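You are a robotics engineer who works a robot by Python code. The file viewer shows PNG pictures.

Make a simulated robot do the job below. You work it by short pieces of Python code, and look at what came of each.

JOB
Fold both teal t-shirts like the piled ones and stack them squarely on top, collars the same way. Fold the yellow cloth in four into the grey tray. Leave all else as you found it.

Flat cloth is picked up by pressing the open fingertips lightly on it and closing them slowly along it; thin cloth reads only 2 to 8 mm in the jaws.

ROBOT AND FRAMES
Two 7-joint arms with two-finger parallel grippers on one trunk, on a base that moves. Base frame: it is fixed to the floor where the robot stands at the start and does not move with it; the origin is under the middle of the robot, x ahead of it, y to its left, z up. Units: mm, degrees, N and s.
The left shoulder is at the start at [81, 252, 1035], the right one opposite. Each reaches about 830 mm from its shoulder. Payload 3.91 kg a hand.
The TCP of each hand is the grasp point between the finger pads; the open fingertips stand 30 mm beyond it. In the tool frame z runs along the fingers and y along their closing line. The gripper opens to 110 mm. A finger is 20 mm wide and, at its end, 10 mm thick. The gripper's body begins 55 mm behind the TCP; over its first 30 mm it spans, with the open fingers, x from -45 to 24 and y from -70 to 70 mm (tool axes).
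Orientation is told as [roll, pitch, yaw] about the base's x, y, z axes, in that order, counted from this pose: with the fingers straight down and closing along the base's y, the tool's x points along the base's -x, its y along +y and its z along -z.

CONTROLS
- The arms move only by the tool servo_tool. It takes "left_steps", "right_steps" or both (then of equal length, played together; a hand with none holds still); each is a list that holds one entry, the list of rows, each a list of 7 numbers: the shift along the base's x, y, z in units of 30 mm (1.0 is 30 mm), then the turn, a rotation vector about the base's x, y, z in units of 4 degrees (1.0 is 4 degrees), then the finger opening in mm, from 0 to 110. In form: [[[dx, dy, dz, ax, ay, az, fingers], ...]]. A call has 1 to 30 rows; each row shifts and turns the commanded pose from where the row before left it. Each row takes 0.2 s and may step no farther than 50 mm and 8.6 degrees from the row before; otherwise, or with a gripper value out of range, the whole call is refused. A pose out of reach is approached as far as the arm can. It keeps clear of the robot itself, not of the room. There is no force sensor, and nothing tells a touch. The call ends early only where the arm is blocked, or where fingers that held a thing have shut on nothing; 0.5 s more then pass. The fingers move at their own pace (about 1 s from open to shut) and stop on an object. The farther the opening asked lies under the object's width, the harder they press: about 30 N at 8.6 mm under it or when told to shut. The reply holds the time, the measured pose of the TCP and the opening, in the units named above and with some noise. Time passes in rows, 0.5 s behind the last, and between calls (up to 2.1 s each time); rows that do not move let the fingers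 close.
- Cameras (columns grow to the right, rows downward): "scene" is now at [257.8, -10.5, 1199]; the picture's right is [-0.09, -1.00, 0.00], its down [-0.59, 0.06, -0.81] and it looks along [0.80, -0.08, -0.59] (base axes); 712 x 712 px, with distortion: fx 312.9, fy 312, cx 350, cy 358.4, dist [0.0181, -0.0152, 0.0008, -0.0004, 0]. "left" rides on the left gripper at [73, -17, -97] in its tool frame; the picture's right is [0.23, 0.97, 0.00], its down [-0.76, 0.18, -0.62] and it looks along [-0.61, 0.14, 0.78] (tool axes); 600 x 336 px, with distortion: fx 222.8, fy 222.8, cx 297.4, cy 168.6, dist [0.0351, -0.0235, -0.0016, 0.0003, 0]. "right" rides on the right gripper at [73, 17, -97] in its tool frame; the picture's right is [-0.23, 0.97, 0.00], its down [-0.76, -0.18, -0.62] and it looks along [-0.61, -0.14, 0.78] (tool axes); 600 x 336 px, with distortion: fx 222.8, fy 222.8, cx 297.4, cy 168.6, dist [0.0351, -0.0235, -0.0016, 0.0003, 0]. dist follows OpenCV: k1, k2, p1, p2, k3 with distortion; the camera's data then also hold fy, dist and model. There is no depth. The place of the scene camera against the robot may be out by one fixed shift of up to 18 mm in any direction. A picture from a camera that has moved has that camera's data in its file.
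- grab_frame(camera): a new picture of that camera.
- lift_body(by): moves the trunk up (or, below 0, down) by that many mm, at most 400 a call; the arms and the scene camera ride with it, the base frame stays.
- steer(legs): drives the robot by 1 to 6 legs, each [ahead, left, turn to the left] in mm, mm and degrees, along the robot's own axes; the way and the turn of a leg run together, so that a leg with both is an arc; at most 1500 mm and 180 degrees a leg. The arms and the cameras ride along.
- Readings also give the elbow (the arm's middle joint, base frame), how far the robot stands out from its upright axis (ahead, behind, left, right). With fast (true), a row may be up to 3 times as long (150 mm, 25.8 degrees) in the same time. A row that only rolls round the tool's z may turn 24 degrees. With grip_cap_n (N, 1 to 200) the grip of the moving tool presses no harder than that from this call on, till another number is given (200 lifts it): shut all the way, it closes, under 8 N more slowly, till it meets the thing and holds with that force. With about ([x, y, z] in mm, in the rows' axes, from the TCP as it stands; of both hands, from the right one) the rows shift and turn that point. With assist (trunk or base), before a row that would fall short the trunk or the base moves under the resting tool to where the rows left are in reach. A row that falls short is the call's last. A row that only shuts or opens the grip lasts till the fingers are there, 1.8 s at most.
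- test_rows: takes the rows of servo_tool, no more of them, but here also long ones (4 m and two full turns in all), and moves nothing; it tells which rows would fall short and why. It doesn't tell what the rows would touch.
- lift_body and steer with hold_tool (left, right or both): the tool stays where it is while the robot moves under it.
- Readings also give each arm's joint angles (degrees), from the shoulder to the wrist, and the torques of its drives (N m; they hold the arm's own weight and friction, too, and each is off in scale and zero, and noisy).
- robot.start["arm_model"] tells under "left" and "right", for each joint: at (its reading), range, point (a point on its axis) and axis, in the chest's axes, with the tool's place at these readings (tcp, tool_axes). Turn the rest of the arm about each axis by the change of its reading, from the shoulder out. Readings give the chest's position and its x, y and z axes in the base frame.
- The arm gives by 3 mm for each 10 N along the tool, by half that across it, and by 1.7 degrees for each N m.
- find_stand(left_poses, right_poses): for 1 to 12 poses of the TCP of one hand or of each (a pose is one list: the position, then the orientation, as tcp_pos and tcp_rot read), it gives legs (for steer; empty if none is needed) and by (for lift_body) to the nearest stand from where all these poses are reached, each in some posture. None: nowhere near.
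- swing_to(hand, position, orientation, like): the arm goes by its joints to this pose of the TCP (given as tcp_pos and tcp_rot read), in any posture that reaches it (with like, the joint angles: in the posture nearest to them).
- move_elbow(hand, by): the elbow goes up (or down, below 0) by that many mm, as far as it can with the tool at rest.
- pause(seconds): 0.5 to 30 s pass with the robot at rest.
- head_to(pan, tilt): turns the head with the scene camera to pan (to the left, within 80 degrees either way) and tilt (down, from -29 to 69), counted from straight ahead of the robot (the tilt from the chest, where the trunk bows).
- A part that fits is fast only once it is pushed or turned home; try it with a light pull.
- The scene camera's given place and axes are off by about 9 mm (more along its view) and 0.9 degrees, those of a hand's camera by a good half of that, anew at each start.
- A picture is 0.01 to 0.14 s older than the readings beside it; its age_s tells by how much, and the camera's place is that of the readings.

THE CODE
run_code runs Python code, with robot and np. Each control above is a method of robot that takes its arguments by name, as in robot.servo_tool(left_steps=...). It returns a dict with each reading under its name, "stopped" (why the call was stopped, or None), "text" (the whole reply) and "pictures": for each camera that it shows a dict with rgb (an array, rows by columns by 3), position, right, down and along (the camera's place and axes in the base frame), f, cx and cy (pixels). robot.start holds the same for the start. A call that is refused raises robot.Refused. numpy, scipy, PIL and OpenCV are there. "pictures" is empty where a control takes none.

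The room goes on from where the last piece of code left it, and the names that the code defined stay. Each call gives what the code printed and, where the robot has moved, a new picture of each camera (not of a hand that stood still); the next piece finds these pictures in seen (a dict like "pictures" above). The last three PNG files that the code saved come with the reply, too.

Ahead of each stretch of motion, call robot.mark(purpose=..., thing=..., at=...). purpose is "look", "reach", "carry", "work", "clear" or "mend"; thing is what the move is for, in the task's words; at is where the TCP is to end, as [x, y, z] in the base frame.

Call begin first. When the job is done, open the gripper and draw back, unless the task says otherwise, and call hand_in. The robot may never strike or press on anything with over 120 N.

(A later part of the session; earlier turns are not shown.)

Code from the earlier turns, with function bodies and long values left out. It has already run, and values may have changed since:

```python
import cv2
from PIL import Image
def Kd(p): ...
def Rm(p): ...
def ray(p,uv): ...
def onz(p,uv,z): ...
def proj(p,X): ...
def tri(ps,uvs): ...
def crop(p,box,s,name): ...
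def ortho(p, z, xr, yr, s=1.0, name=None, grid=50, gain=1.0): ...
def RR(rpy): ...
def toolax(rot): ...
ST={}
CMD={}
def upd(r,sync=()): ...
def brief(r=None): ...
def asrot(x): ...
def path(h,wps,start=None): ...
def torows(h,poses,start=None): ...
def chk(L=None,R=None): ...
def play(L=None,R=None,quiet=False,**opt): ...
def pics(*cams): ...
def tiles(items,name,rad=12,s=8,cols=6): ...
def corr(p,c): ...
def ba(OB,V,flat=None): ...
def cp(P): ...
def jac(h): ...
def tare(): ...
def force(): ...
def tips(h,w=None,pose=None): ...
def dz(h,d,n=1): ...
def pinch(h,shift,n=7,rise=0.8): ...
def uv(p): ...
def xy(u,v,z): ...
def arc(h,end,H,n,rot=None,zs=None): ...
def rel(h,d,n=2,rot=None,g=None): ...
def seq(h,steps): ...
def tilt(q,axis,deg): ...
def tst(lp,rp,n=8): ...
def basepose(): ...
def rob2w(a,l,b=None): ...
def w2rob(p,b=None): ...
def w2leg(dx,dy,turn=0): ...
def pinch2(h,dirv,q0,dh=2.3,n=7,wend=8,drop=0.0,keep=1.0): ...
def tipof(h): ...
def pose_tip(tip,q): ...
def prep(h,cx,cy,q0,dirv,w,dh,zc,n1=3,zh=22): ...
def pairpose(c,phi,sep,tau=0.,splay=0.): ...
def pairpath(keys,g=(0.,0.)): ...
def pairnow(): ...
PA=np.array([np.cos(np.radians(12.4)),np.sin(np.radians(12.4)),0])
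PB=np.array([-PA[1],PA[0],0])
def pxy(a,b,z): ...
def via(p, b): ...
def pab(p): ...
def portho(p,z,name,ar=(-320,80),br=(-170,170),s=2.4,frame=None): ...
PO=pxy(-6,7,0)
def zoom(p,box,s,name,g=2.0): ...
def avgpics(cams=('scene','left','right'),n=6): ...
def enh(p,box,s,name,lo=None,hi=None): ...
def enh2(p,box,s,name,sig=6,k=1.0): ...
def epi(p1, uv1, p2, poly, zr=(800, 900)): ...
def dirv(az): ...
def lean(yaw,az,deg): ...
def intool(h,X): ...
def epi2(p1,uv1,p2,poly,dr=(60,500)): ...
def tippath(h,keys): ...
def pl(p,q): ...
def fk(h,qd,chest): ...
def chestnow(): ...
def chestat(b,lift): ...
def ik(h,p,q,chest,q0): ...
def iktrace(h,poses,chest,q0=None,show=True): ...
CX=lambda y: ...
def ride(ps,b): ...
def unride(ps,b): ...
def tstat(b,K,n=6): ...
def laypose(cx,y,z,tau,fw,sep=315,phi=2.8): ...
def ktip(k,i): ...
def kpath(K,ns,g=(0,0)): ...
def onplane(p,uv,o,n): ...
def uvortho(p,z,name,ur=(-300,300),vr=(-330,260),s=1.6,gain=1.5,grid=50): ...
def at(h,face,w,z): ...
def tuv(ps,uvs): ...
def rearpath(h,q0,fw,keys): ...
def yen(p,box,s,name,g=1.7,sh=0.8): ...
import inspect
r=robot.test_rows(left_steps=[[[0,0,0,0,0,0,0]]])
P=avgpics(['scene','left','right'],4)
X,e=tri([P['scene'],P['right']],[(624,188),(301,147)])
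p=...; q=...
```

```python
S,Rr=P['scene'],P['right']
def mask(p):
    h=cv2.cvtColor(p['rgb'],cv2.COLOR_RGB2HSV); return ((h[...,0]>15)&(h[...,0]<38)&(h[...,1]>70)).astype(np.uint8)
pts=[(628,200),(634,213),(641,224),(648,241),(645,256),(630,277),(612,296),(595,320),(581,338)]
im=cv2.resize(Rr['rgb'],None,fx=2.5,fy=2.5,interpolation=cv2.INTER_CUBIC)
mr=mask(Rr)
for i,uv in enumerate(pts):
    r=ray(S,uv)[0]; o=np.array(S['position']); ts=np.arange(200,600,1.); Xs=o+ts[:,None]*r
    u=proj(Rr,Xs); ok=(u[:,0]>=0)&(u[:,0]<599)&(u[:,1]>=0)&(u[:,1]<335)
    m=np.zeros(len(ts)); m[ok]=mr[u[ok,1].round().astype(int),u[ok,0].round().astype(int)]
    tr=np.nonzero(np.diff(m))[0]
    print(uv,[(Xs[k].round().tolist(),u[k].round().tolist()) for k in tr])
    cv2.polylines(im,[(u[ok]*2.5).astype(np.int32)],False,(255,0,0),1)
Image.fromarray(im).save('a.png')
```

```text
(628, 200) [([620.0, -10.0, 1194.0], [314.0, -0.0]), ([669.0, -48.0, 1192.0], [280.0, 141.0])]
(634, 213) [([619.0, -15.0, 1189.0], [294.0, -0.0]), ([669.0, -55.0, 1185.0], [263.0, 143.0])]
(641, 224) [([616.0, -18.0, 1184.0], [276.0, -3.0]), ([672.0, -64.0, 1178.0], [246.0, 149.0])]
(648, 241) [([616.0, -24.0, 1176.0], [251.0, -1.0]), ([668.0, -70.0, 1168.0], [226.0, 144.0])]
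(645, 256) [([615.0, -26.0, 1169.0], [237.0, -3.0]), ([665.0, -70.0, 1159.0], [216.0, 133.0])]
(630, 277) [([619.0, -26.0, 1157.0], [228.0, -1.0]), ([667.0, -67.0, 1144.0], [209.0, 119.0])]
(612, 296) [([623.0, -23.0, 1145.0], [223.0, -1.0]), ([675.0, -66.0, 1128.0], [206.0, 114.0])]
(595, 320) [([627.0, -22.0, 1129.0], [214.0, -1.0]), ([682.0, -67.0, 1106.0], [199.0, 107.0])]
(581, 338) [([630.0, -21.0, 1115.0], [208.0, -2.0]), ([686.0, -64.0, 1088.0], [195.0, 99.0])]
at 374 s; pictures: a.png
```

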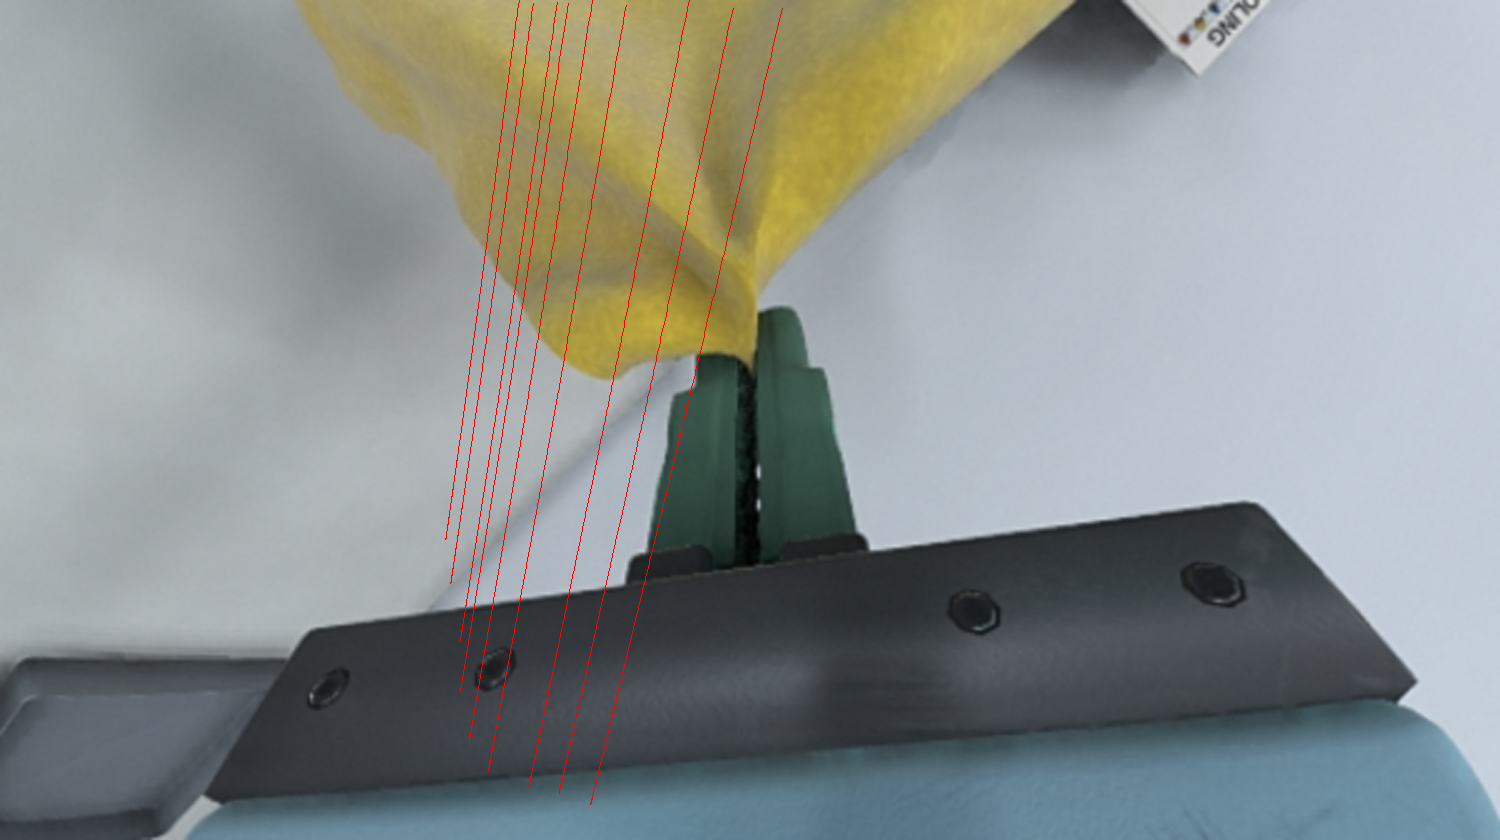

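```python
CL={'left':np.array([-10,0,20.]),'right':np.array([9,0,5.])}
def clampof(h,ps=None):
    p,q=(ps or CMD[h])[:2]; return p+toolax(q)@CL[h]
def clpath(h,keys):
    p,q,g=CMD[h]; out=path(h,keys,start=(clampof(h),q,g))
    return [(t-toolax(qq)@CL[h],qq,gg) for t,qq,gg in out]
a,b=clampof('left'),clampof('right'); print(a,b,np.linalg.norm(a-b))
qL1=lean(-135,0,42); qL2=lean(-135,0,15)
qR1=lean(5,40,62); qR2=lean(-5,55,48)
print(toolax(qR1).round(2),toolax(qR2).round(2))
yl,yr=128,-146
K=[(8,(860,1160),(0.8),0.85),(3,(890,1112),1,1),(3,(870,1082),1,1),(5,(770,1030),1,1),(6,(625,935),1,2)]
Lk=[(8,(850,150,1165),lean(-135,0,38),0),(3,(890,yl,1112),qL1,0),(3,(872,yl,1082),qL1,0),(5,(770,yl,1028),lean(-135,0,30),0),(7,(625,yl,935),qL2,0)]
Rk=[(8,(846,-124,1168),lean(3,42,59),0),(3,(888,yr,1114),qR1,0),(3,(870,yr,1084),qR1,0),(5,(768,yr,1030),lean(3,45,58),0),(7,(623,yr,937),qR2,0)]
L=clpath('left',Lk); R=clpath('right',Rk)
print([round(np.linalg.norm(clampof('left',l)-clampof('right',r))) for l,r in zip(L,R)])
chk(L,R)
```

```text
[ 679.47289169  228.92893219 1191.25939219] [ 671.52162287  -43.51229243 1198.93867268] 272.6653899866151
[[-0.66 -0.32  0.68]
 [ 0.19  0.8   0.57]
 [-0.72  0.51 -0.47]] [[-0.9  -0.08  0.43]
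 [ 0.22  0.76  0.61]
 [-0.37  0.64 -0.67]]
[273, 273, 273, 274, 274, 274, 274, 274, 274, 274, 274, 274, 274, 274, 274, 274, 274, 274, 274, 274, 274, 274, 274, 274, 274, 274]
left 26 max step 28.2 max turn 2.4
right 26 max step 28.799999999999997 max turn 3.28
every row is in reach
at 374 s; pictures: scene
```

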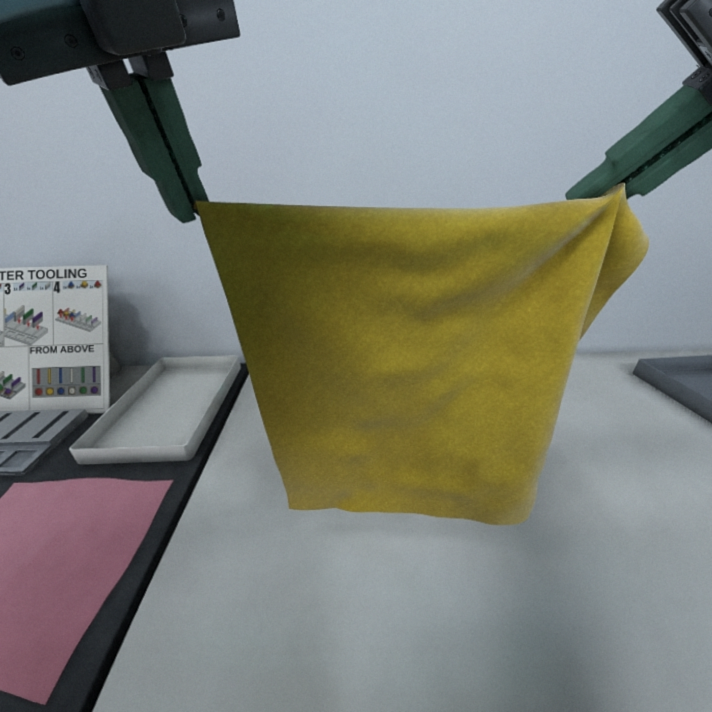

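```python
yl,yr=128,-141
Lk=[(8,(855,148,1165),lean(-135,0,38),0),(4,(895,yl,1120),qL1,0)]
Rk=[(8,(851,-121,1168),lean(3,42,59),0),(4,(893,yr,1122),qR1,0)]
L=clpath('left',Lk); R=clpath('right',Rk)
robot.mark(purpose='carry',thing='yellow cloth',at=L[-1][0].round().tolist())
r=play(L,R)
r=robot.head_to(pan=-8,tilt=44); upd(r)
```

```text
left [886.7, 133.5, 1139.4] [32.5, 28.1, -126.6] w 1.5 err [-0.2 -1.6 -0.2] q [147.5, 0.1, -84.3, 50.0, 72.7, -82.3, -85.1] tq [20.32, 3.69, 5.16, -2.9, -0.9, 0.02, -0.25] el [564.0, 347.0, 1172.1]
right [897.1, -144.8, 1129.8] [47.3, -46.0, -16.0] w 2.6 err [ 1.5  0.8 -1.1] q [129.3, 45.9, -64.6, 72.7, 98.8, -58.7, 21.3] tq [24.16, -1.11, 7.56, 0.91, -0.1, 0.72, 0.2] el [515.2, -348.1, 1071.8]
t 377.1 base [181.8, 117.4, 0.8] chest [246.2, 122.3, 1046.6] out [740.0, 320.0, 310.0, 550.0]
at 379 s; pictures: scene, right, left
```

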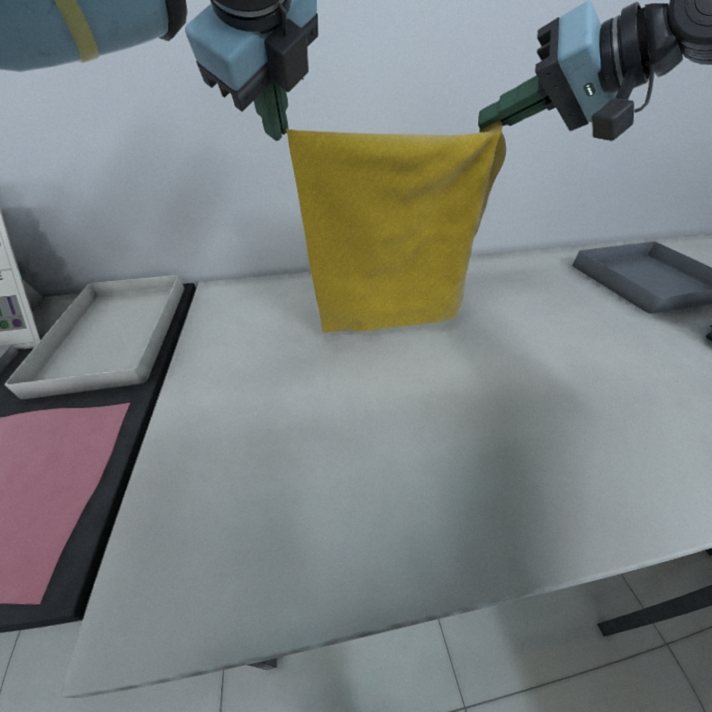

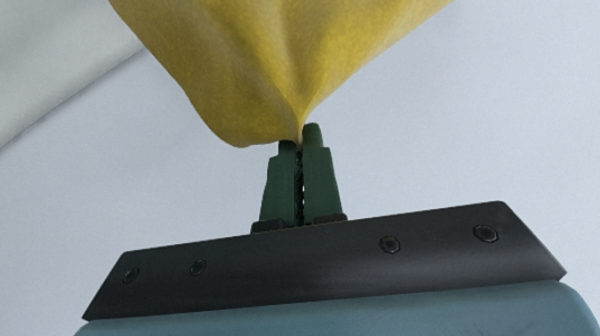

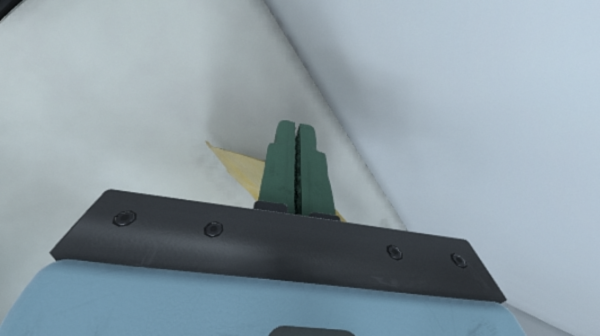

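```python
P=avgpics(['scene','left','right'],4)
yen(P['scene'],(270,100,530,350),3.6,'a.png',g=1.3)
print(tri([P['scene'],P['left']],[(322,332),(206,141)]))
print(onz(P['scene'],[(322,332),(390,326),(455,318),(463,303)],812).round())
```

```text
(array([894.98193196, 104.52866607, 813.29894463]), [1.595540120604785, 1.5955401206047928])
[[ 896.  106.  812.]
 [ 896.  -24.  812.]
 [ 903. -155.  812.]
 [ 951. -190.  812.]]
at 381 s; pictures: a.png
```

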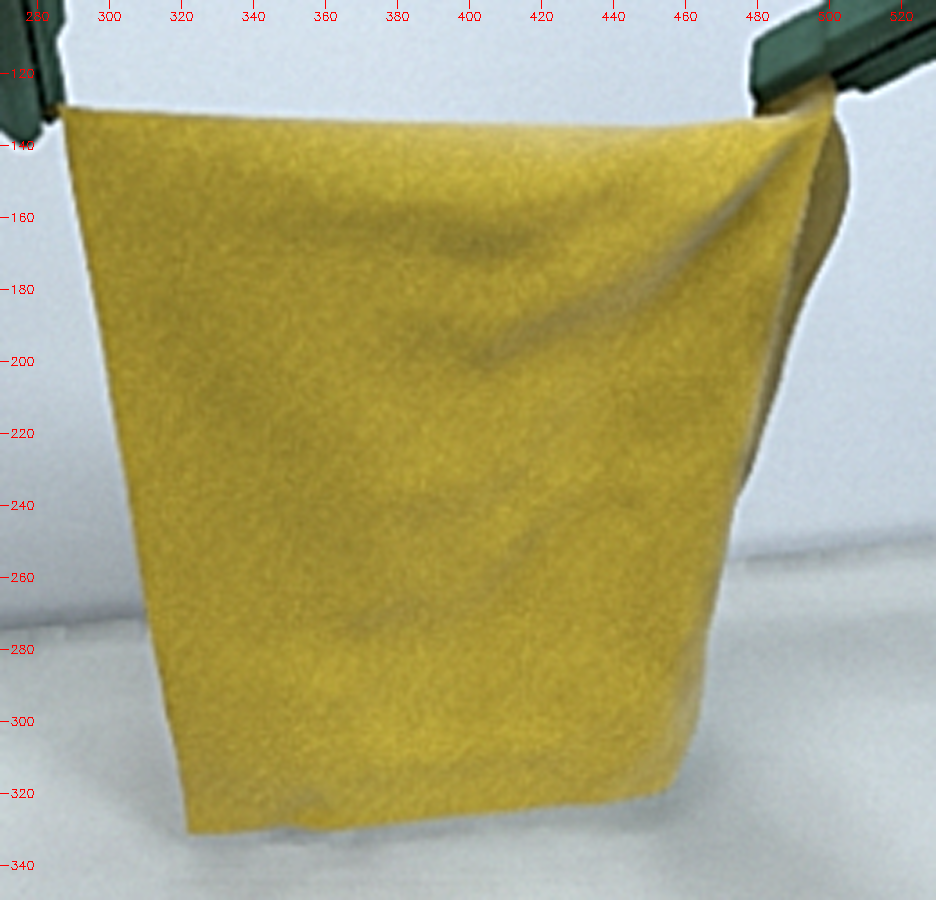

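```python
def both(keys):
    Lk=[(n,(x,yl+dy,z),ql,0) for n,x,dy,z,ql,qr in keys]; Rk=[(n,(x-2,yr+dy,z+2),qr,0) for n,x,dy,z,ql,qr in keys]
    return clpath('left',Lk),clpath('right',Rk)
L,R=both([(3,870,18,1096,qL1,qR1),(6,775,58,1040,lean(-135,0,30),lean(3,45,58)),(7,650,62,950,qL2,qR2)])
chk(L,R)
robot.mark(purpose='work',thing='yellow cloth',at=L[-1][0].round().tolist())
r=play(L,R)
```

```text
left 16 max step 23.1 max turn 2.16
right 16 max step 23.700000000000003 max turn 2.48
every row is in reach
left [650.4, 197.3, 970.5] [11.1, 10.5, -133.8] w 1.5 err [-1.3  0.2 -0.6] q [136.5, 26.8, -82.7, 113.7, 90.4, -96.2, -48.5] tq [15.98, 0.14, 7.49, -2.71, -0.19, -0.64, -0.27] el [562.0, 500.9, 1106.9]
right [654.5, -82.8, 958.3] [44.0, -21.9, -13.7] w 2.6 err [ 0.5  1.2 -0.4] q [114.5, 73.4, -69.4, 131.0, 93.0, -52.5, 63.6] tq [14.44, 0.63, 7.48, -0.89, 0.0, 0.4, 0.18] el [388.9, -439.1, 1025.9]
t 384.7 base [181.8, 117.4, 0.8] chest [245.9, 122.7, 1046.2] out [510.0, 320.0, 440.0, 630.0]
at 385 s; pictures: scene, right, left
```

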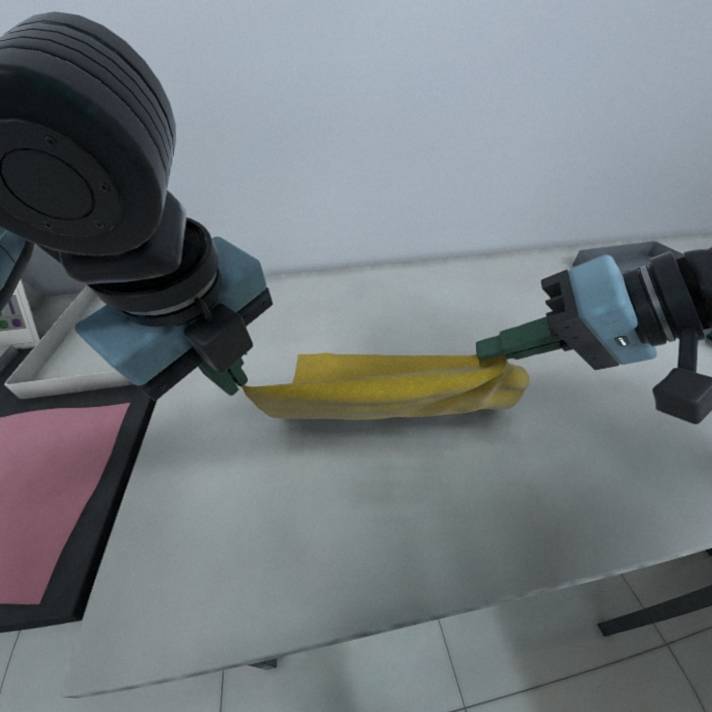

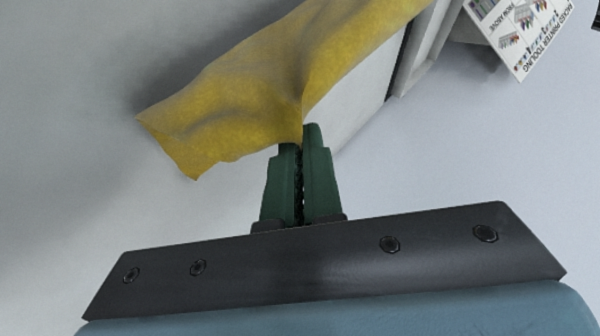

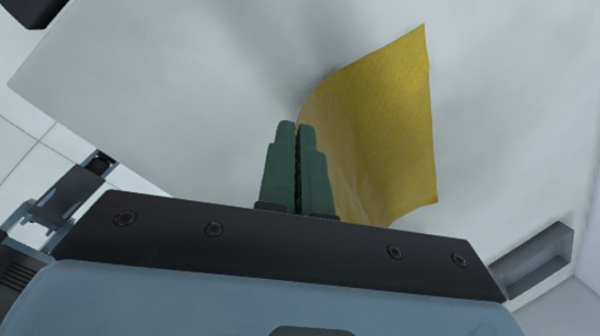

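```python
P=avgpics(['scene','left','right'],5)
yen(P['left'],(280,0,460,250),4,'a.png',g=1.4)
yen(P['right'],(110,0,440,200),3.5,'b.png',g=1.4)
yen(P['scene'],(230,320,550,440),3.6,'c.png',g=1.4)
print(onz(P['left'],[(424,23),(438,201)],801).round(1))
print(onz(P['scene'],[(299,354)],801).round(1))
print(tri([P['scene'],P['left']],[(299,354),(424,23)]))
print(tri([P['right'],P['left']],[(196,181),(438,201)]))
print(onz(P['right'],[(196,181),(136,117)],801).round(1))
```

```text
[[ 855.8  150.2  801. ]
 [ 804.1 -167.9  801. ]]
[[852.1 150.5 801. ]]
(array([856.08876801, 150.25605319, 798.8069256 ]), [1.1790273572802499, 1.1790273572803303])
(array([ 797.76037321, -149.72040296,  811.84498794]), [0.9377749445052012, 0.9377749445050101])
[[ 810.2 -151.2  801. ]
 [ 688.7 -136.6  801. ]]
at 385 s; pictures: a.png, b.png, c.png
```

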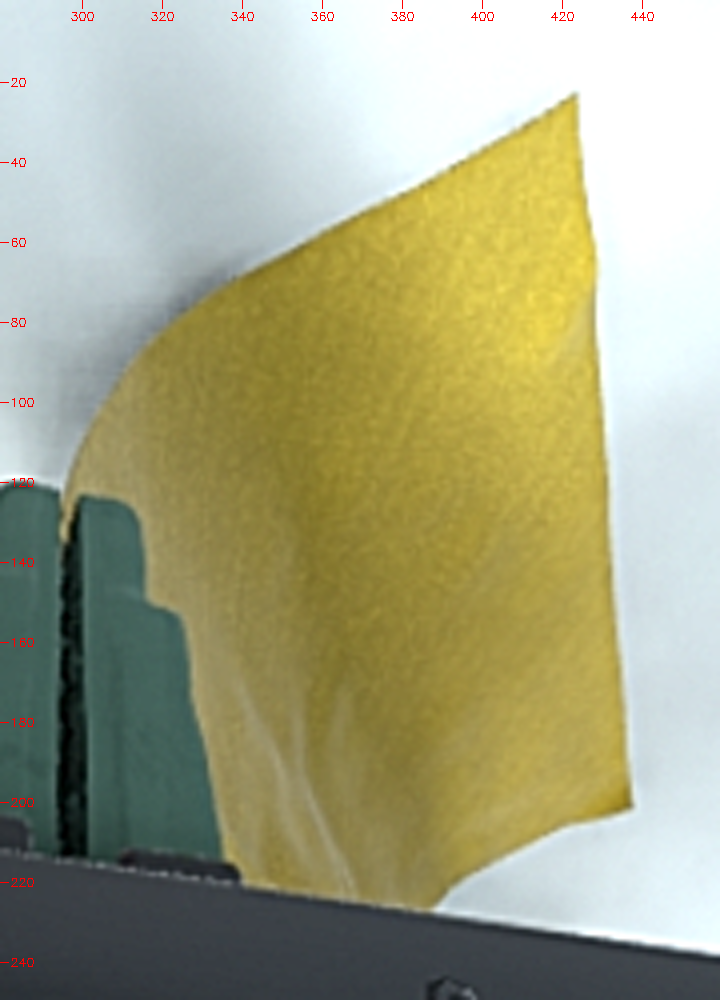

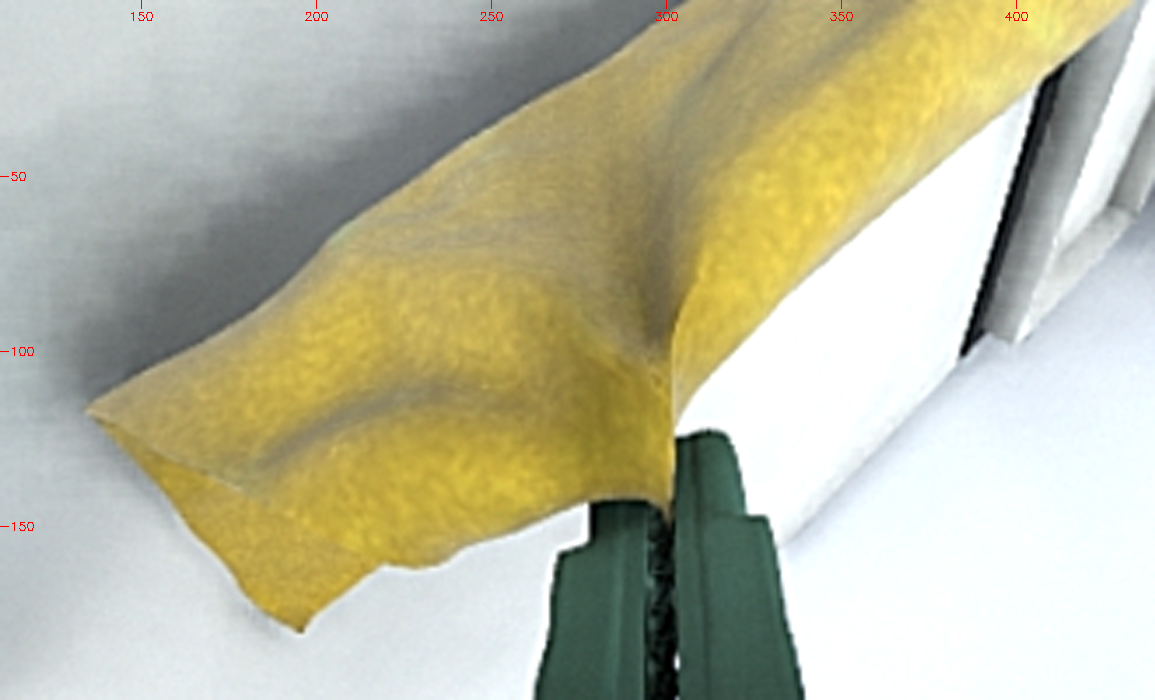

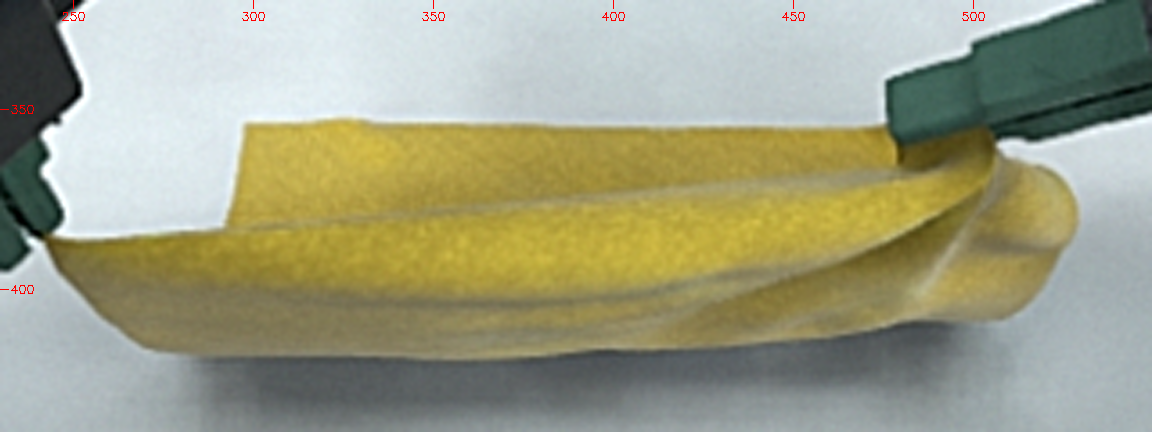

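```python
print(onz(P['left'],[(424,23),(426.5,45),(429,80),(431.5,120),(434,160),(436,185)],801).round(1))
print(onz(P['scene'],[(298.5,354),(315,354),(350,354.5),(400,355),(450,355.3),(474,355.5)],801).round(1))
print('left edge',onz(P['left'],[(424,23),(400,36),(370,52),(345,66)],801).round(1))
print('right edge',onz(P['right'],[(196,181),(180,170),(165,152),(150,133)],801).round(1))
FO=np.array([855.5,150.3,0]); fd=dirv(80.5); fu=dirv(-9.5)
def fxy(u,v,z): return FO+u*fu+v*fd+[0,0,z]
def fuv(p): return np.round([(p-FO)@fu,(p-FO)@fd,p[2]],1)
for h in('left','right'): print(h,fuv(clampof(h)))
qLe=lean(-144,-5,24); qRe=lean(-42,42,44)
Lk=[(4,fxy(-150,-4,944),lean(-138,0,17),0),(4,fxy(-72,-4,912),lean(-141,0,20),0),(3,fxy(-24,-4,862),lean(-143,-3,23),0),(3,fxy(-5,-4,826),qLe,0)]
Rk=[(4,fxy(-138,-274,946),lean(-15,52,47),0),(4,fxy(-72,-276,915),lean(-28,47,46),0),(3,fxy(-28,-277,870),lean(-38,44,45),0),(3,fxy(-12,-278,838),qRe,0)]
L=clpath('left',Lk); R=clpath('right',Rk)
print([round(np.linalg.norm(clampof('left',l)-clampof('right',r))) for l,r in zip(L,R)])
for h,ps in(('left',L[-1]),('right',R[-1])):
    T=toolax(ps[1]); print(h,T.round(2),'tip',fuv(ps[0]+30*T[:,2]),'lowest',min((ps[0]+T@np.array(t))[2] for t in[(a,b,30) for a in(-10,10) for b in(-11,11)]),'body',min((ps[0]+T@np.array(t))[2] for t in[(a,b,-55) for a in(-45,24) for b in(-70,70)]))
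chk(L,R)
```

```text
[[ 855.8  150.2  801. ]
 [ 852.7  124.7  801. ]
 [ 845.2   79.4  801. ]
 [ 834.2   17.   801. ]
 [ 820.3  -61.4  801. ]
 [ 810.2 -122.   801. ]]
[[ 852.2  151.4  801. ]
 [ 848.   122.3  801. ]
 [ 837.9   60.8  801. ]
 [ 824.1  -26.3  801. ]
 [ 811.  -112.6  801. ]
 [ 804.6 -153.6  801. ]]
left edge [[855.8 150.2 801. ]
 [824.5 155.  801. ]
 [785.1 161.4 801. ]
 [751.6 166.1 801. ]]
right edge [[ 810.2 -151.2  801. ]
 [ 774.4 -151.6  801. ]
 [ 738.9 -145.4  801. ]
 [ 709.7 -139.8  801. ]]
left [-209.2    5.2  950. ]
right [-166.8 -260.4  952. ]
[269, 269, 270, 270, 271, 271, 272, 272, 272, 273, 273, 274, 274, 274]
left [[ 0.74  0.53  0.41]
 [ 0.59 -0.8  -0.04]
 [ 0.31  0.27 -0.91]] tip [  5.4   3.4 819.9] lowest 813.9292697053511 body 865.0930005849198
right [[-0.72  0.46  0.52]
 [ 0.69  0.56  0.46]
 [-0.07  0.69 -0.72]] tip [   6.2 -269.5  820.7] lowest 812.3445108681282 body 831.7115072953554
left 14 max step 25.2 max turn 1.24
right 14 max step 23.1 max turn 3.12
every row is in reach
at 385 s; pictures: scene
```

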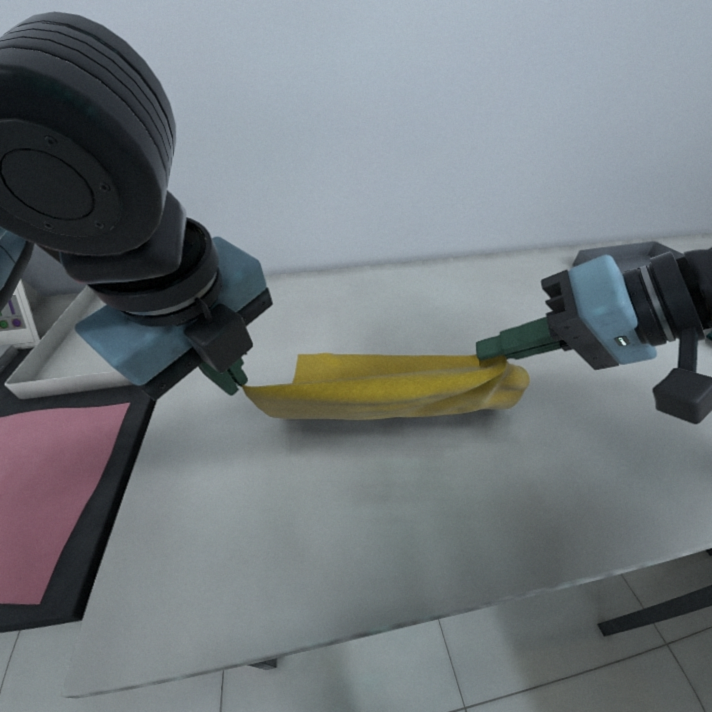

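```python
robot.mark(purpose='work',thing='yellow cloth',at=L[-1][0].round().tolist())
r=play(L,R)
P=avgpics(['scene','left','right'],4)
yen(P['scene'],(240,300,560,470),3.6,'a.png',g=1.4)
yen(P['right'],(120,0,480,220),3.2,'b.png',g=1.3)
```

```text
left [848.7, 152.9, 847.4] [16.2, 17.9, -141.7] w 1.5 err [-0.5 -0.9  0.1] q [124.1, 11.0, -93.0, 71.5, 71.0, -74.0, -80.8] tq [20.93, 1.13, 6.94, -1.73, -0.85, -0.29, -0.26] el [593.0, 411.0, 1034.8]
right [802.7, -128.8, 840.8] [44.0, -4.0, -43.5] w 2.6 err [ 1.   1.6 -1.5] q [107.2, 59.3, -78.0, 101.2, 82.1, -45.2, 83.1] tq [19.52, 3.44, 8.86, 1.09, -0.25, 0.44, 0.23] el [455.1, -399.1, 985.0]
t 388.2 base [181.8, 117.4, 0.8] chest [245.9, 122.6, 1046.0] out [690.0, 320.0, 360.0, 600.0]
at 388 s; pictures: scene, right, left, a.png, b.png
```

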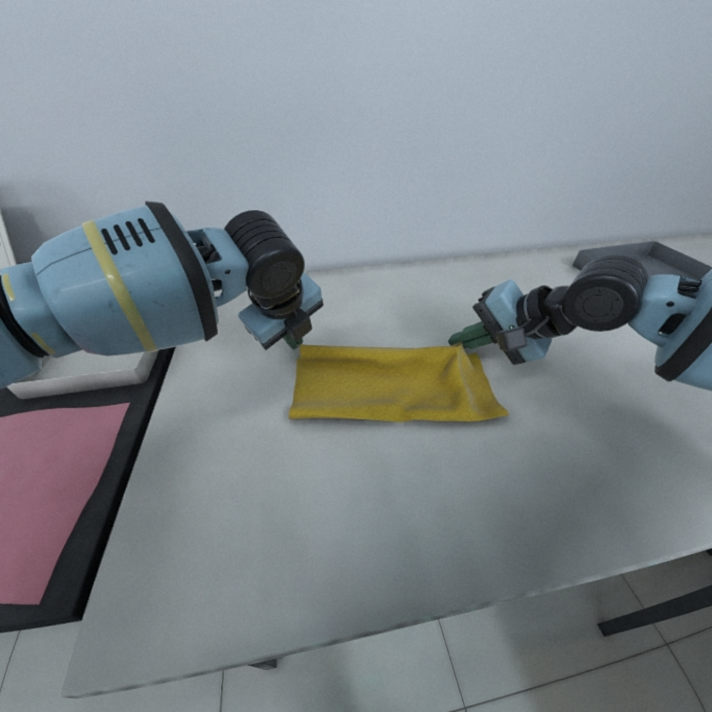

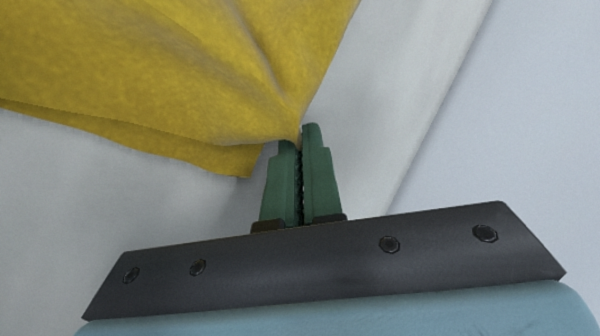

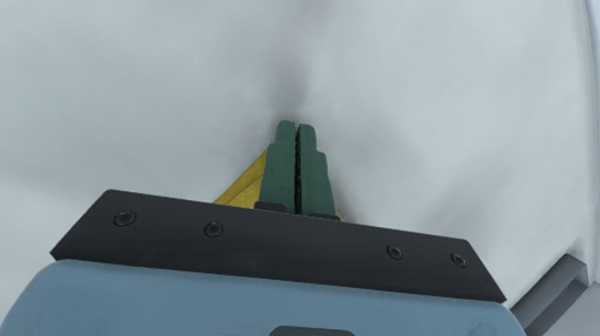

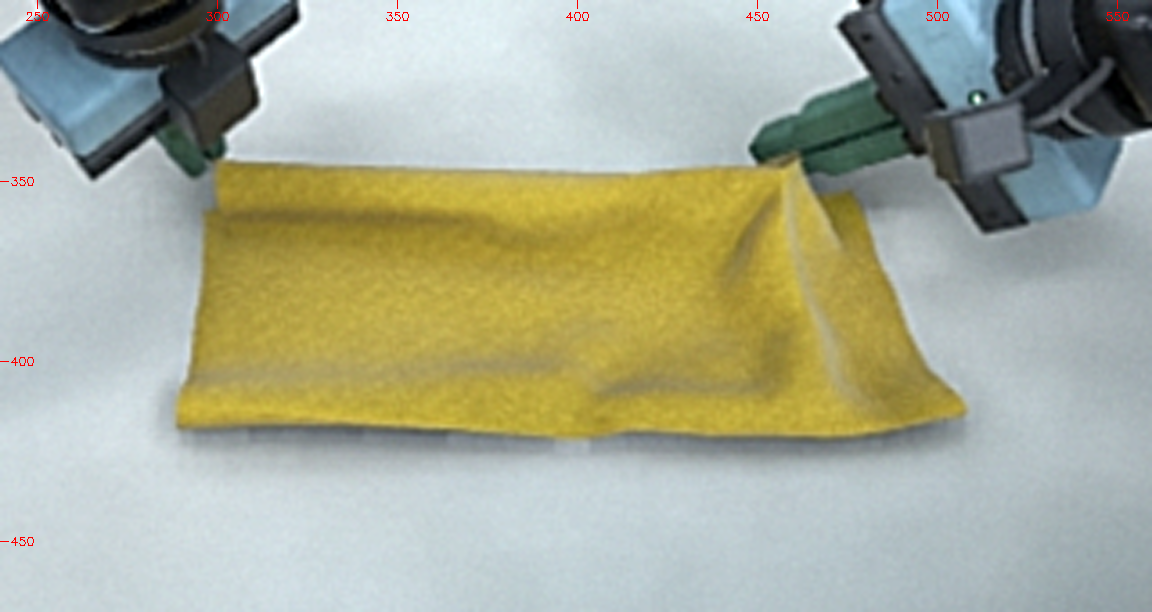

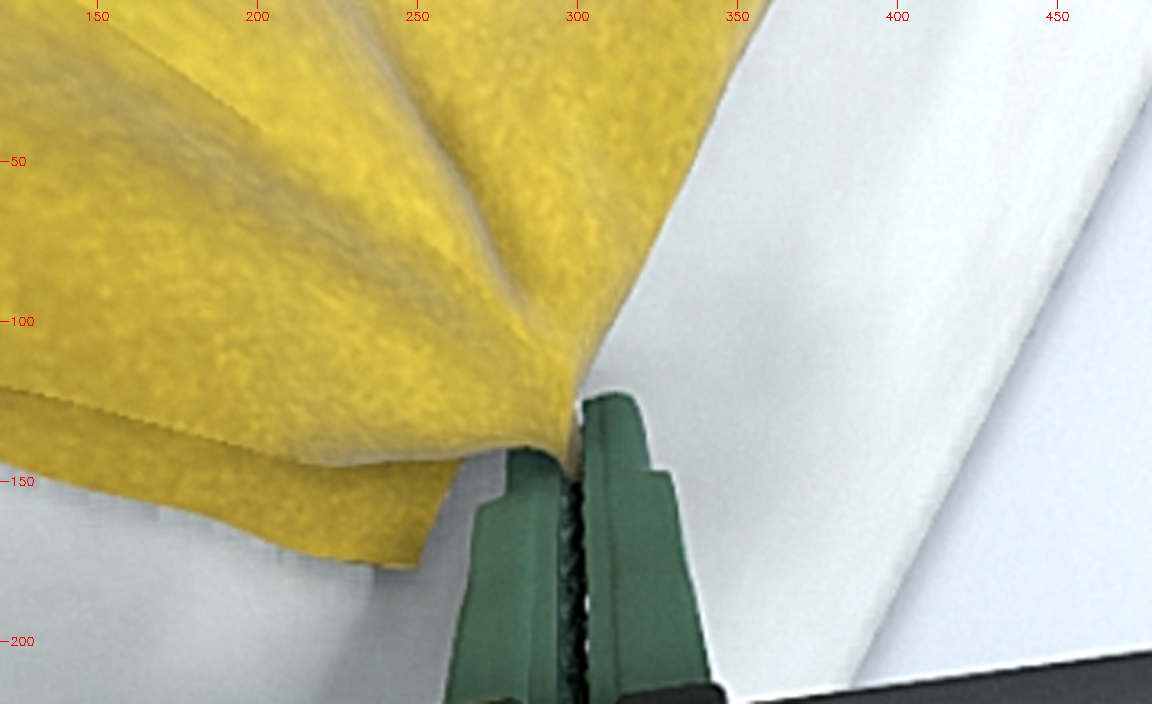

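```python
L=clpath('left',[(2,fxy(-5,-4,819),qLe,0),(3,fxy(-4,-3,819),qLe,30),(3,fxy(8,9,835),qLe,36),(4,fxy(-5,5,915),lean(-135,-5,15),40)])
R=clpath('right',[(2,fxy(-10,-282,833),qRe,0),(3,fxy(-8,-286,837),qRe,22),(3,fxy(10,-308,850),qRe,28),(4,fxy(5,-325,925),lean(-20,42,25),40)])
for ps in R:
    T=toolax(ps[1]); print(round(min((ps[0]+T@np.array(t))[2] for t in[(a,b,30) for a in(-10,10) for b in(-10-ps[2]/2,10+ps[2]/2)])),end=' ')
chk(L,R)
robot.mark(purpose='clear',thing='yellow cloth',at=L[-1][0].round().tolist())
r=play(L,R)
P=avgpics(['scene','left','right'],4)
yen(P['scene'],(240,300,560,470),3.6,'a.png',g=1.4)
ortho(P['scene'],803,(600,900),(-220,220),2.4,'b.png',gain=1.4);
```

```text
810 808 806 805 804 807 810 815 825 842 864 891 left 12 max step 27.6 max turn 3.2
right 12 max step 26.4 max turn 7.24
every row is in reach
left [853.5, 163.8, 935.8] [11.6, 9.4, -134.1] w 40.1 err [ 0.4  0.2 -0.2] q [130.5, 7.1, -86.4, 58.7, 82.8, -86.9, -83.9] tq [21.88, -0.53, 7.26, -1.36, -0.22, 0.09, -0.28] el [592.1, 388.0, 1079.0]
right [813.9, -175.6, 931.0] [22.2, -11.2, -22.1] w 39.6 err [ 0.5  0.2 -0.3] q [123.2, 52.9, -77.7, 87.2, 92.4, -77.3, 54.4] tq [22.37, -0.77, 8.63, 0.94, 0.26, 0.46, 0.24] el [489.9, -375.1, 1041.0]
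t 391.2 base [181.8, 117.4, 0.8] chest [246.1, 122.4, 1048.2] out [710.0, 320.0, 340.0, 570.0]
at 391 s; pictures: scene, right, left, a.png, b.png
```

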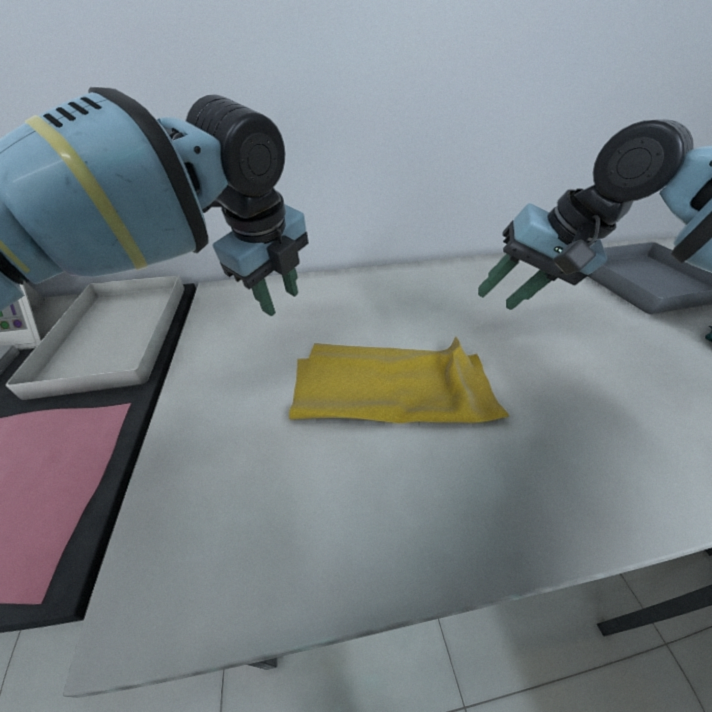

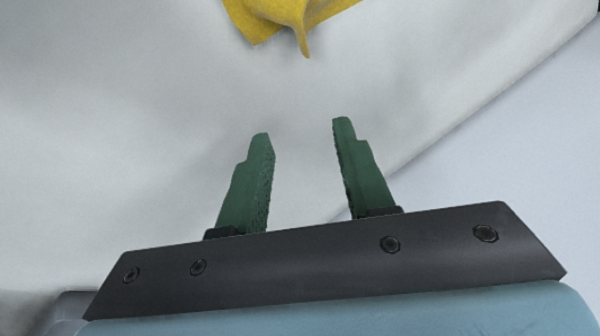

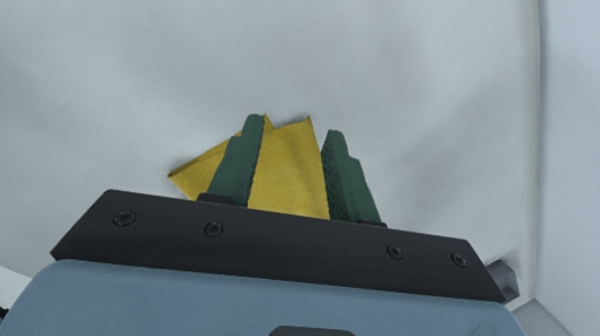

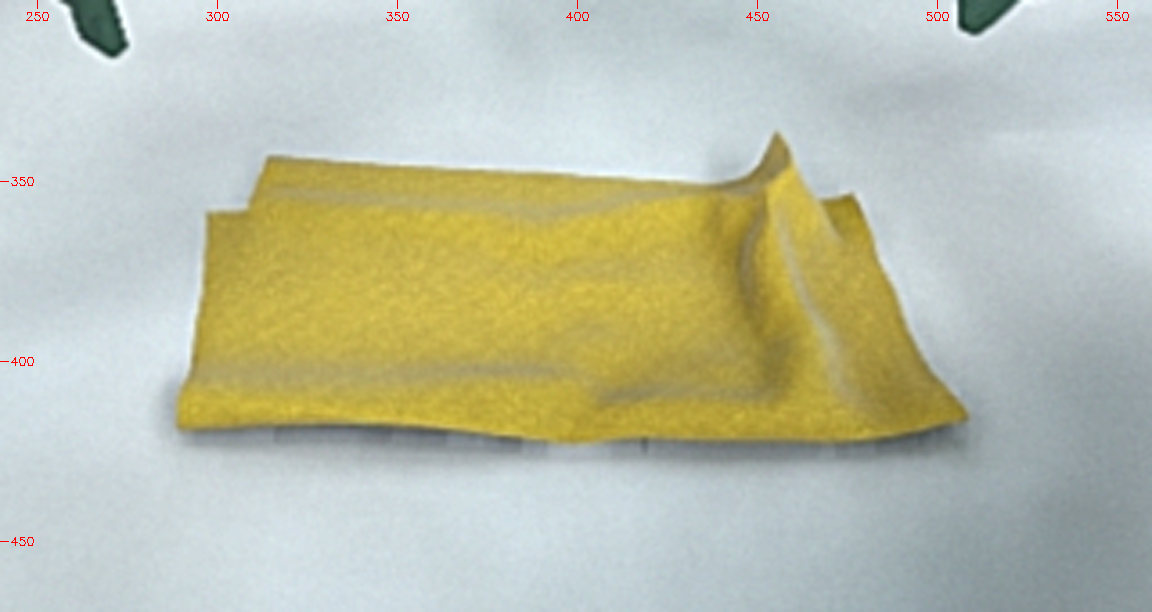

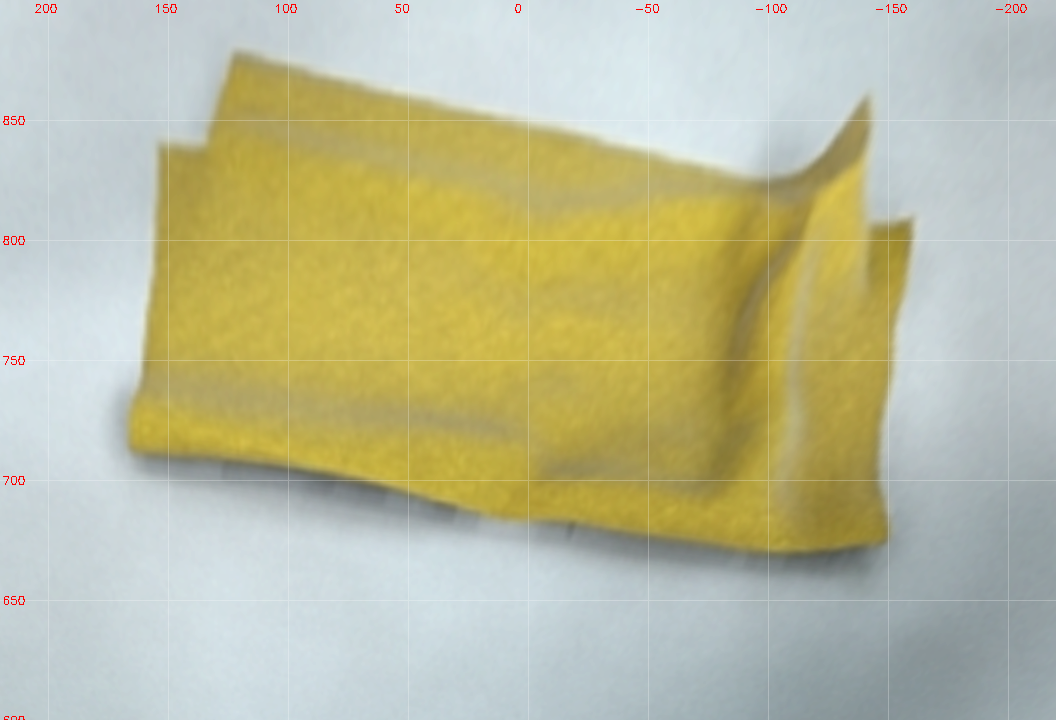

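```python
yen(P['left'],(150,80,380,230),5,'a.png',g=1.4)
yen(P['right'],(200,0,380,80),6,'b.png',g=1.3)
for nm,c,a,b in[('topL','left',(314,343),(309.5,115)),('lowL','left',(297,358.5),(266,113.5)),('foldL','left',(289,415),(168,176)),('topR','right',(455.5,336),(308,58)),('lowR','right',(477,353.5),(253,45))]:
    X,e=tri([P['scene'],P[c]],[a,b]); print(nm,X.round(1),fuv(X),np.round(e,1))
```

```text
topL [882.6 121.5 800.3] [ 31.5 -23.9 800.3] [1.5 1.5]
lowL [844.1 153.2 800.1] [-11.8   1.  800.1] [1.3 1.3]
foldL [716.  164.7 807.3] [-139.9   -8.8  807.3] [0.7 0.7]
topR [ 829.9 -123.8  830. ] [  20.  -274.6  830. ] [0.4 0.4]
lowR [ 799.5 -154.2  812.1] [  -5.  -309.6  812.1] [0.4 0.4]
at 391 s; pictures: a.png, b.png
```

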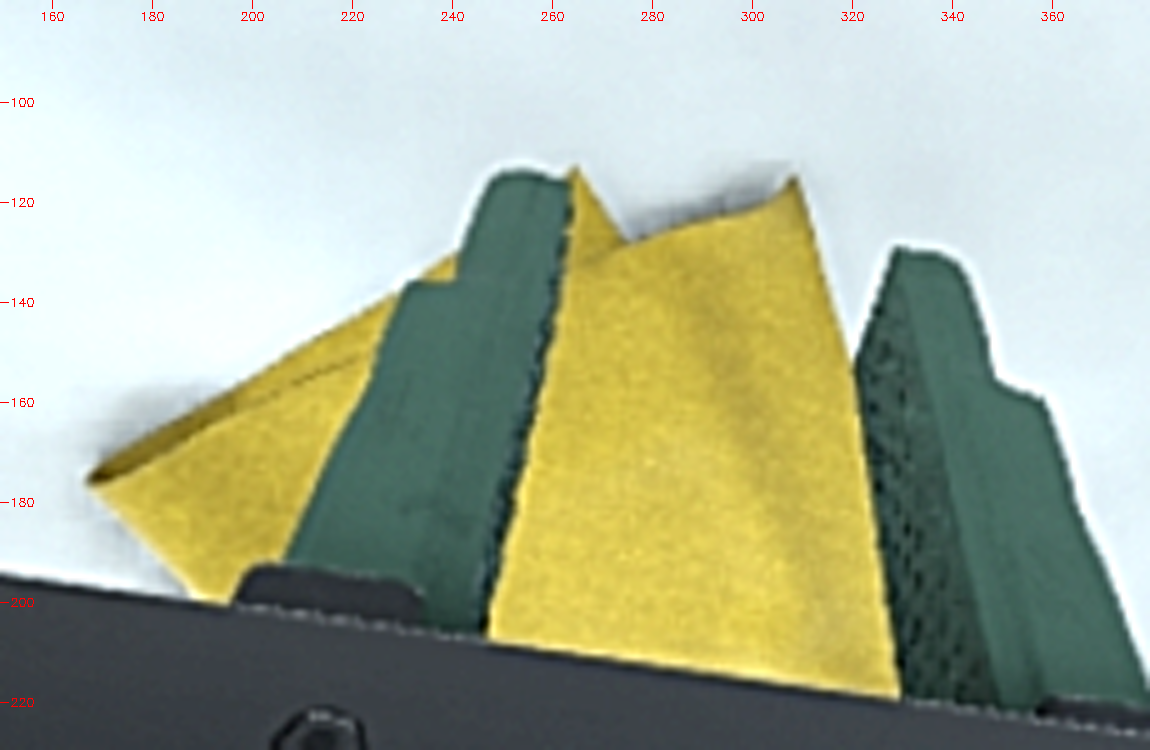

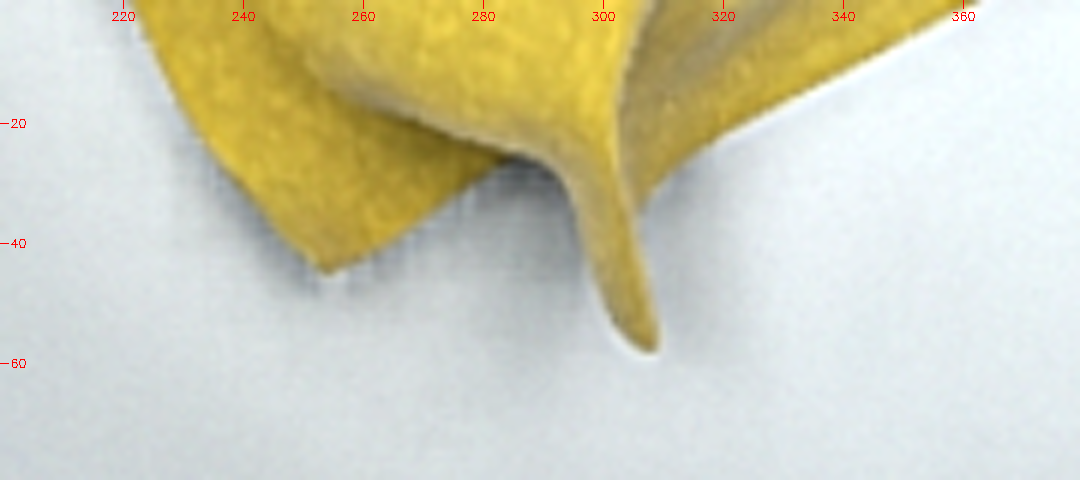

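```python
stand=(290,15,0)
qL0=asrot([0,0,-99.5]); qR0=asrot([0,0,80.5])
tl=via(fxy(16,-36,875),stand); tr_=via(fxy(-8,-280,880),stand); print(tl,tr_)
L=tippath('left',[(14,tl,qL0,42)]); R=tippath('right',[(14,tr_,qR0,50)])
chk(L,R)
print(w2leg(290-181.8,15-117.4,-0.8))
tstat(stand,[((pose_tip(fxy(16,-36,800),qL0),qL0),(pose_tip(fxy(-8,-290,800),qR0),qR0)),((pose_tip(fxy(-100,-10,920),qL0),qL0),(pose_tip(fxy(-100,-300,920),qR0),qR0))],n=14)
```

```text
[755.72630699 222.57647143 875.        ] [695.09481356 -14.98577726 880.        ]
left 14 max step 8.4 max turn 2.76
right 14 max step 15.0 max turn 7.32
every row is in reach
[107.48335528708095, -103.15371487758901, -0.8]
every row is in reach
at 391 s; pictures: scene
```

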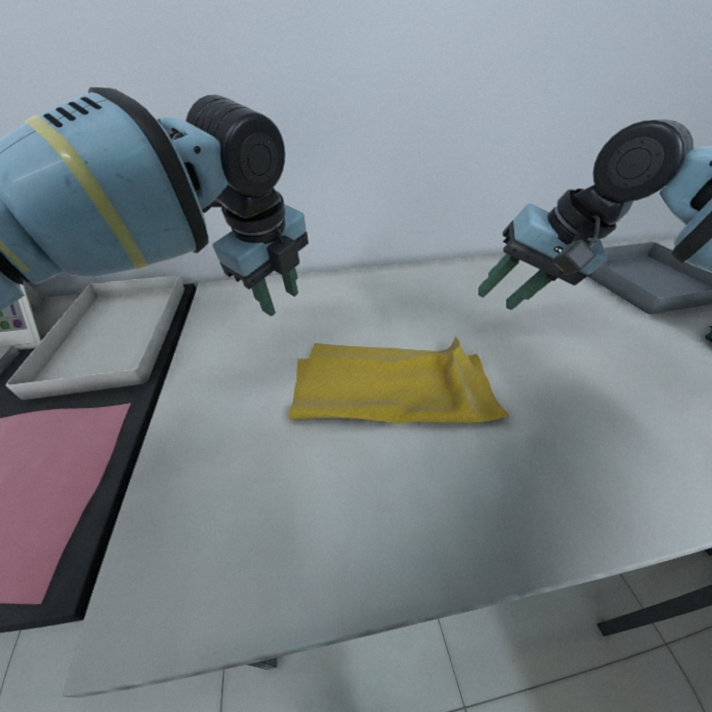

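```python
robot.mark(purpose='mend',thing='yellow cloth',at=pose_tip(fxy(16,-36,860),qL0).round().tolist())
r=robot.steer(legs=[w2leg(290-181.8,15-117.4,-0.8)],hold_tool='both'); upd(r,('left','right')); brief(r)
if not r['stopped']:
    L=tippath('left',[(14,fxy(16,-36,855),qL0,42)]); R=tippath('right',[(14,fxy(-8,-285,872),qR0,56)])
    chk(L,R)
    r=play(L,R)
    r=robot.head_to(pan=0,tilt=48); upd(r)
    P=avgpics(['scene','left','right'],5)
    yen(P['right'],(130,0,470,240),3.4,'b.png',g=1.3)
    ortho(P['scene'],803,(620,920),(-220,220),2.4,'a.png',gain=1.4);
```

```text
left [853.1, 162.2, 935.7] [11.8, 9.6, -134.0] w 40.1 err [0. 0. 0.] q [131.3, 35.5, -85.7, 101.6, 84.5, -89.9, -68.6] tq [17.81, -0.05, 8.79, -1.96, -0.26, 0.08, -0.24] el [659.0, 436.0, 1076.0]
right [813.9, -176.1, 931.3] [22.4, -11.4, -22.1] w 39.6 err [0. 0. 0.] q [124.5, 53.1, -78.8, 115.7, 86.9, -77.0, 82.8] tq [19.43, -1.4, 8.05, -0.02, -0.04, 0.42, 0.22] el [589.9, -485.1, 1045.2]
t 395.1 base [288.1, 19.3, -0.3] chest [353.8, 17.6, 1047.1] out [600.0, 320.0, 490.0, 570.0]
left 14 max step 5.1000000000000005 max turn 2.76
right 14 max step 4.8 max turn 7.32
every row is in reach
left [865.8, 112.2, 884.8] [0.0, 0.0, -99.7] w 40.1 err [ 0.5  0.  -0.2] q [126.1, 22.4, -86.9, 83.0, 91.6, -94.2, -38.5] tq [20.02, -0.09, 8.16, -0.71, 0.06, -0.13, -0.25] el [692.1, 366.0, 1051.0]
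right [801.2, -129.4, 902.1] [-0.1, 0.1, 80.5] w 56.3 err [0.6 0.1 0.1] q [126.4, 34.3, -83.9, 102.3, 93.7, -97.0, -12.6] tq [22.24, -1.0, 8.21, 0.06, 0.14, 0.04, 0.25] el [658.0, -400.2, 1053.0]
t 398.4 base [288.2, 19.2, -0.3] chest [354.1, 17.4, 1047.3] out [630.0, 320.0, 420.0, 480.0]
at 400 s; pictures: scene, right, left, b.png, a.png
```

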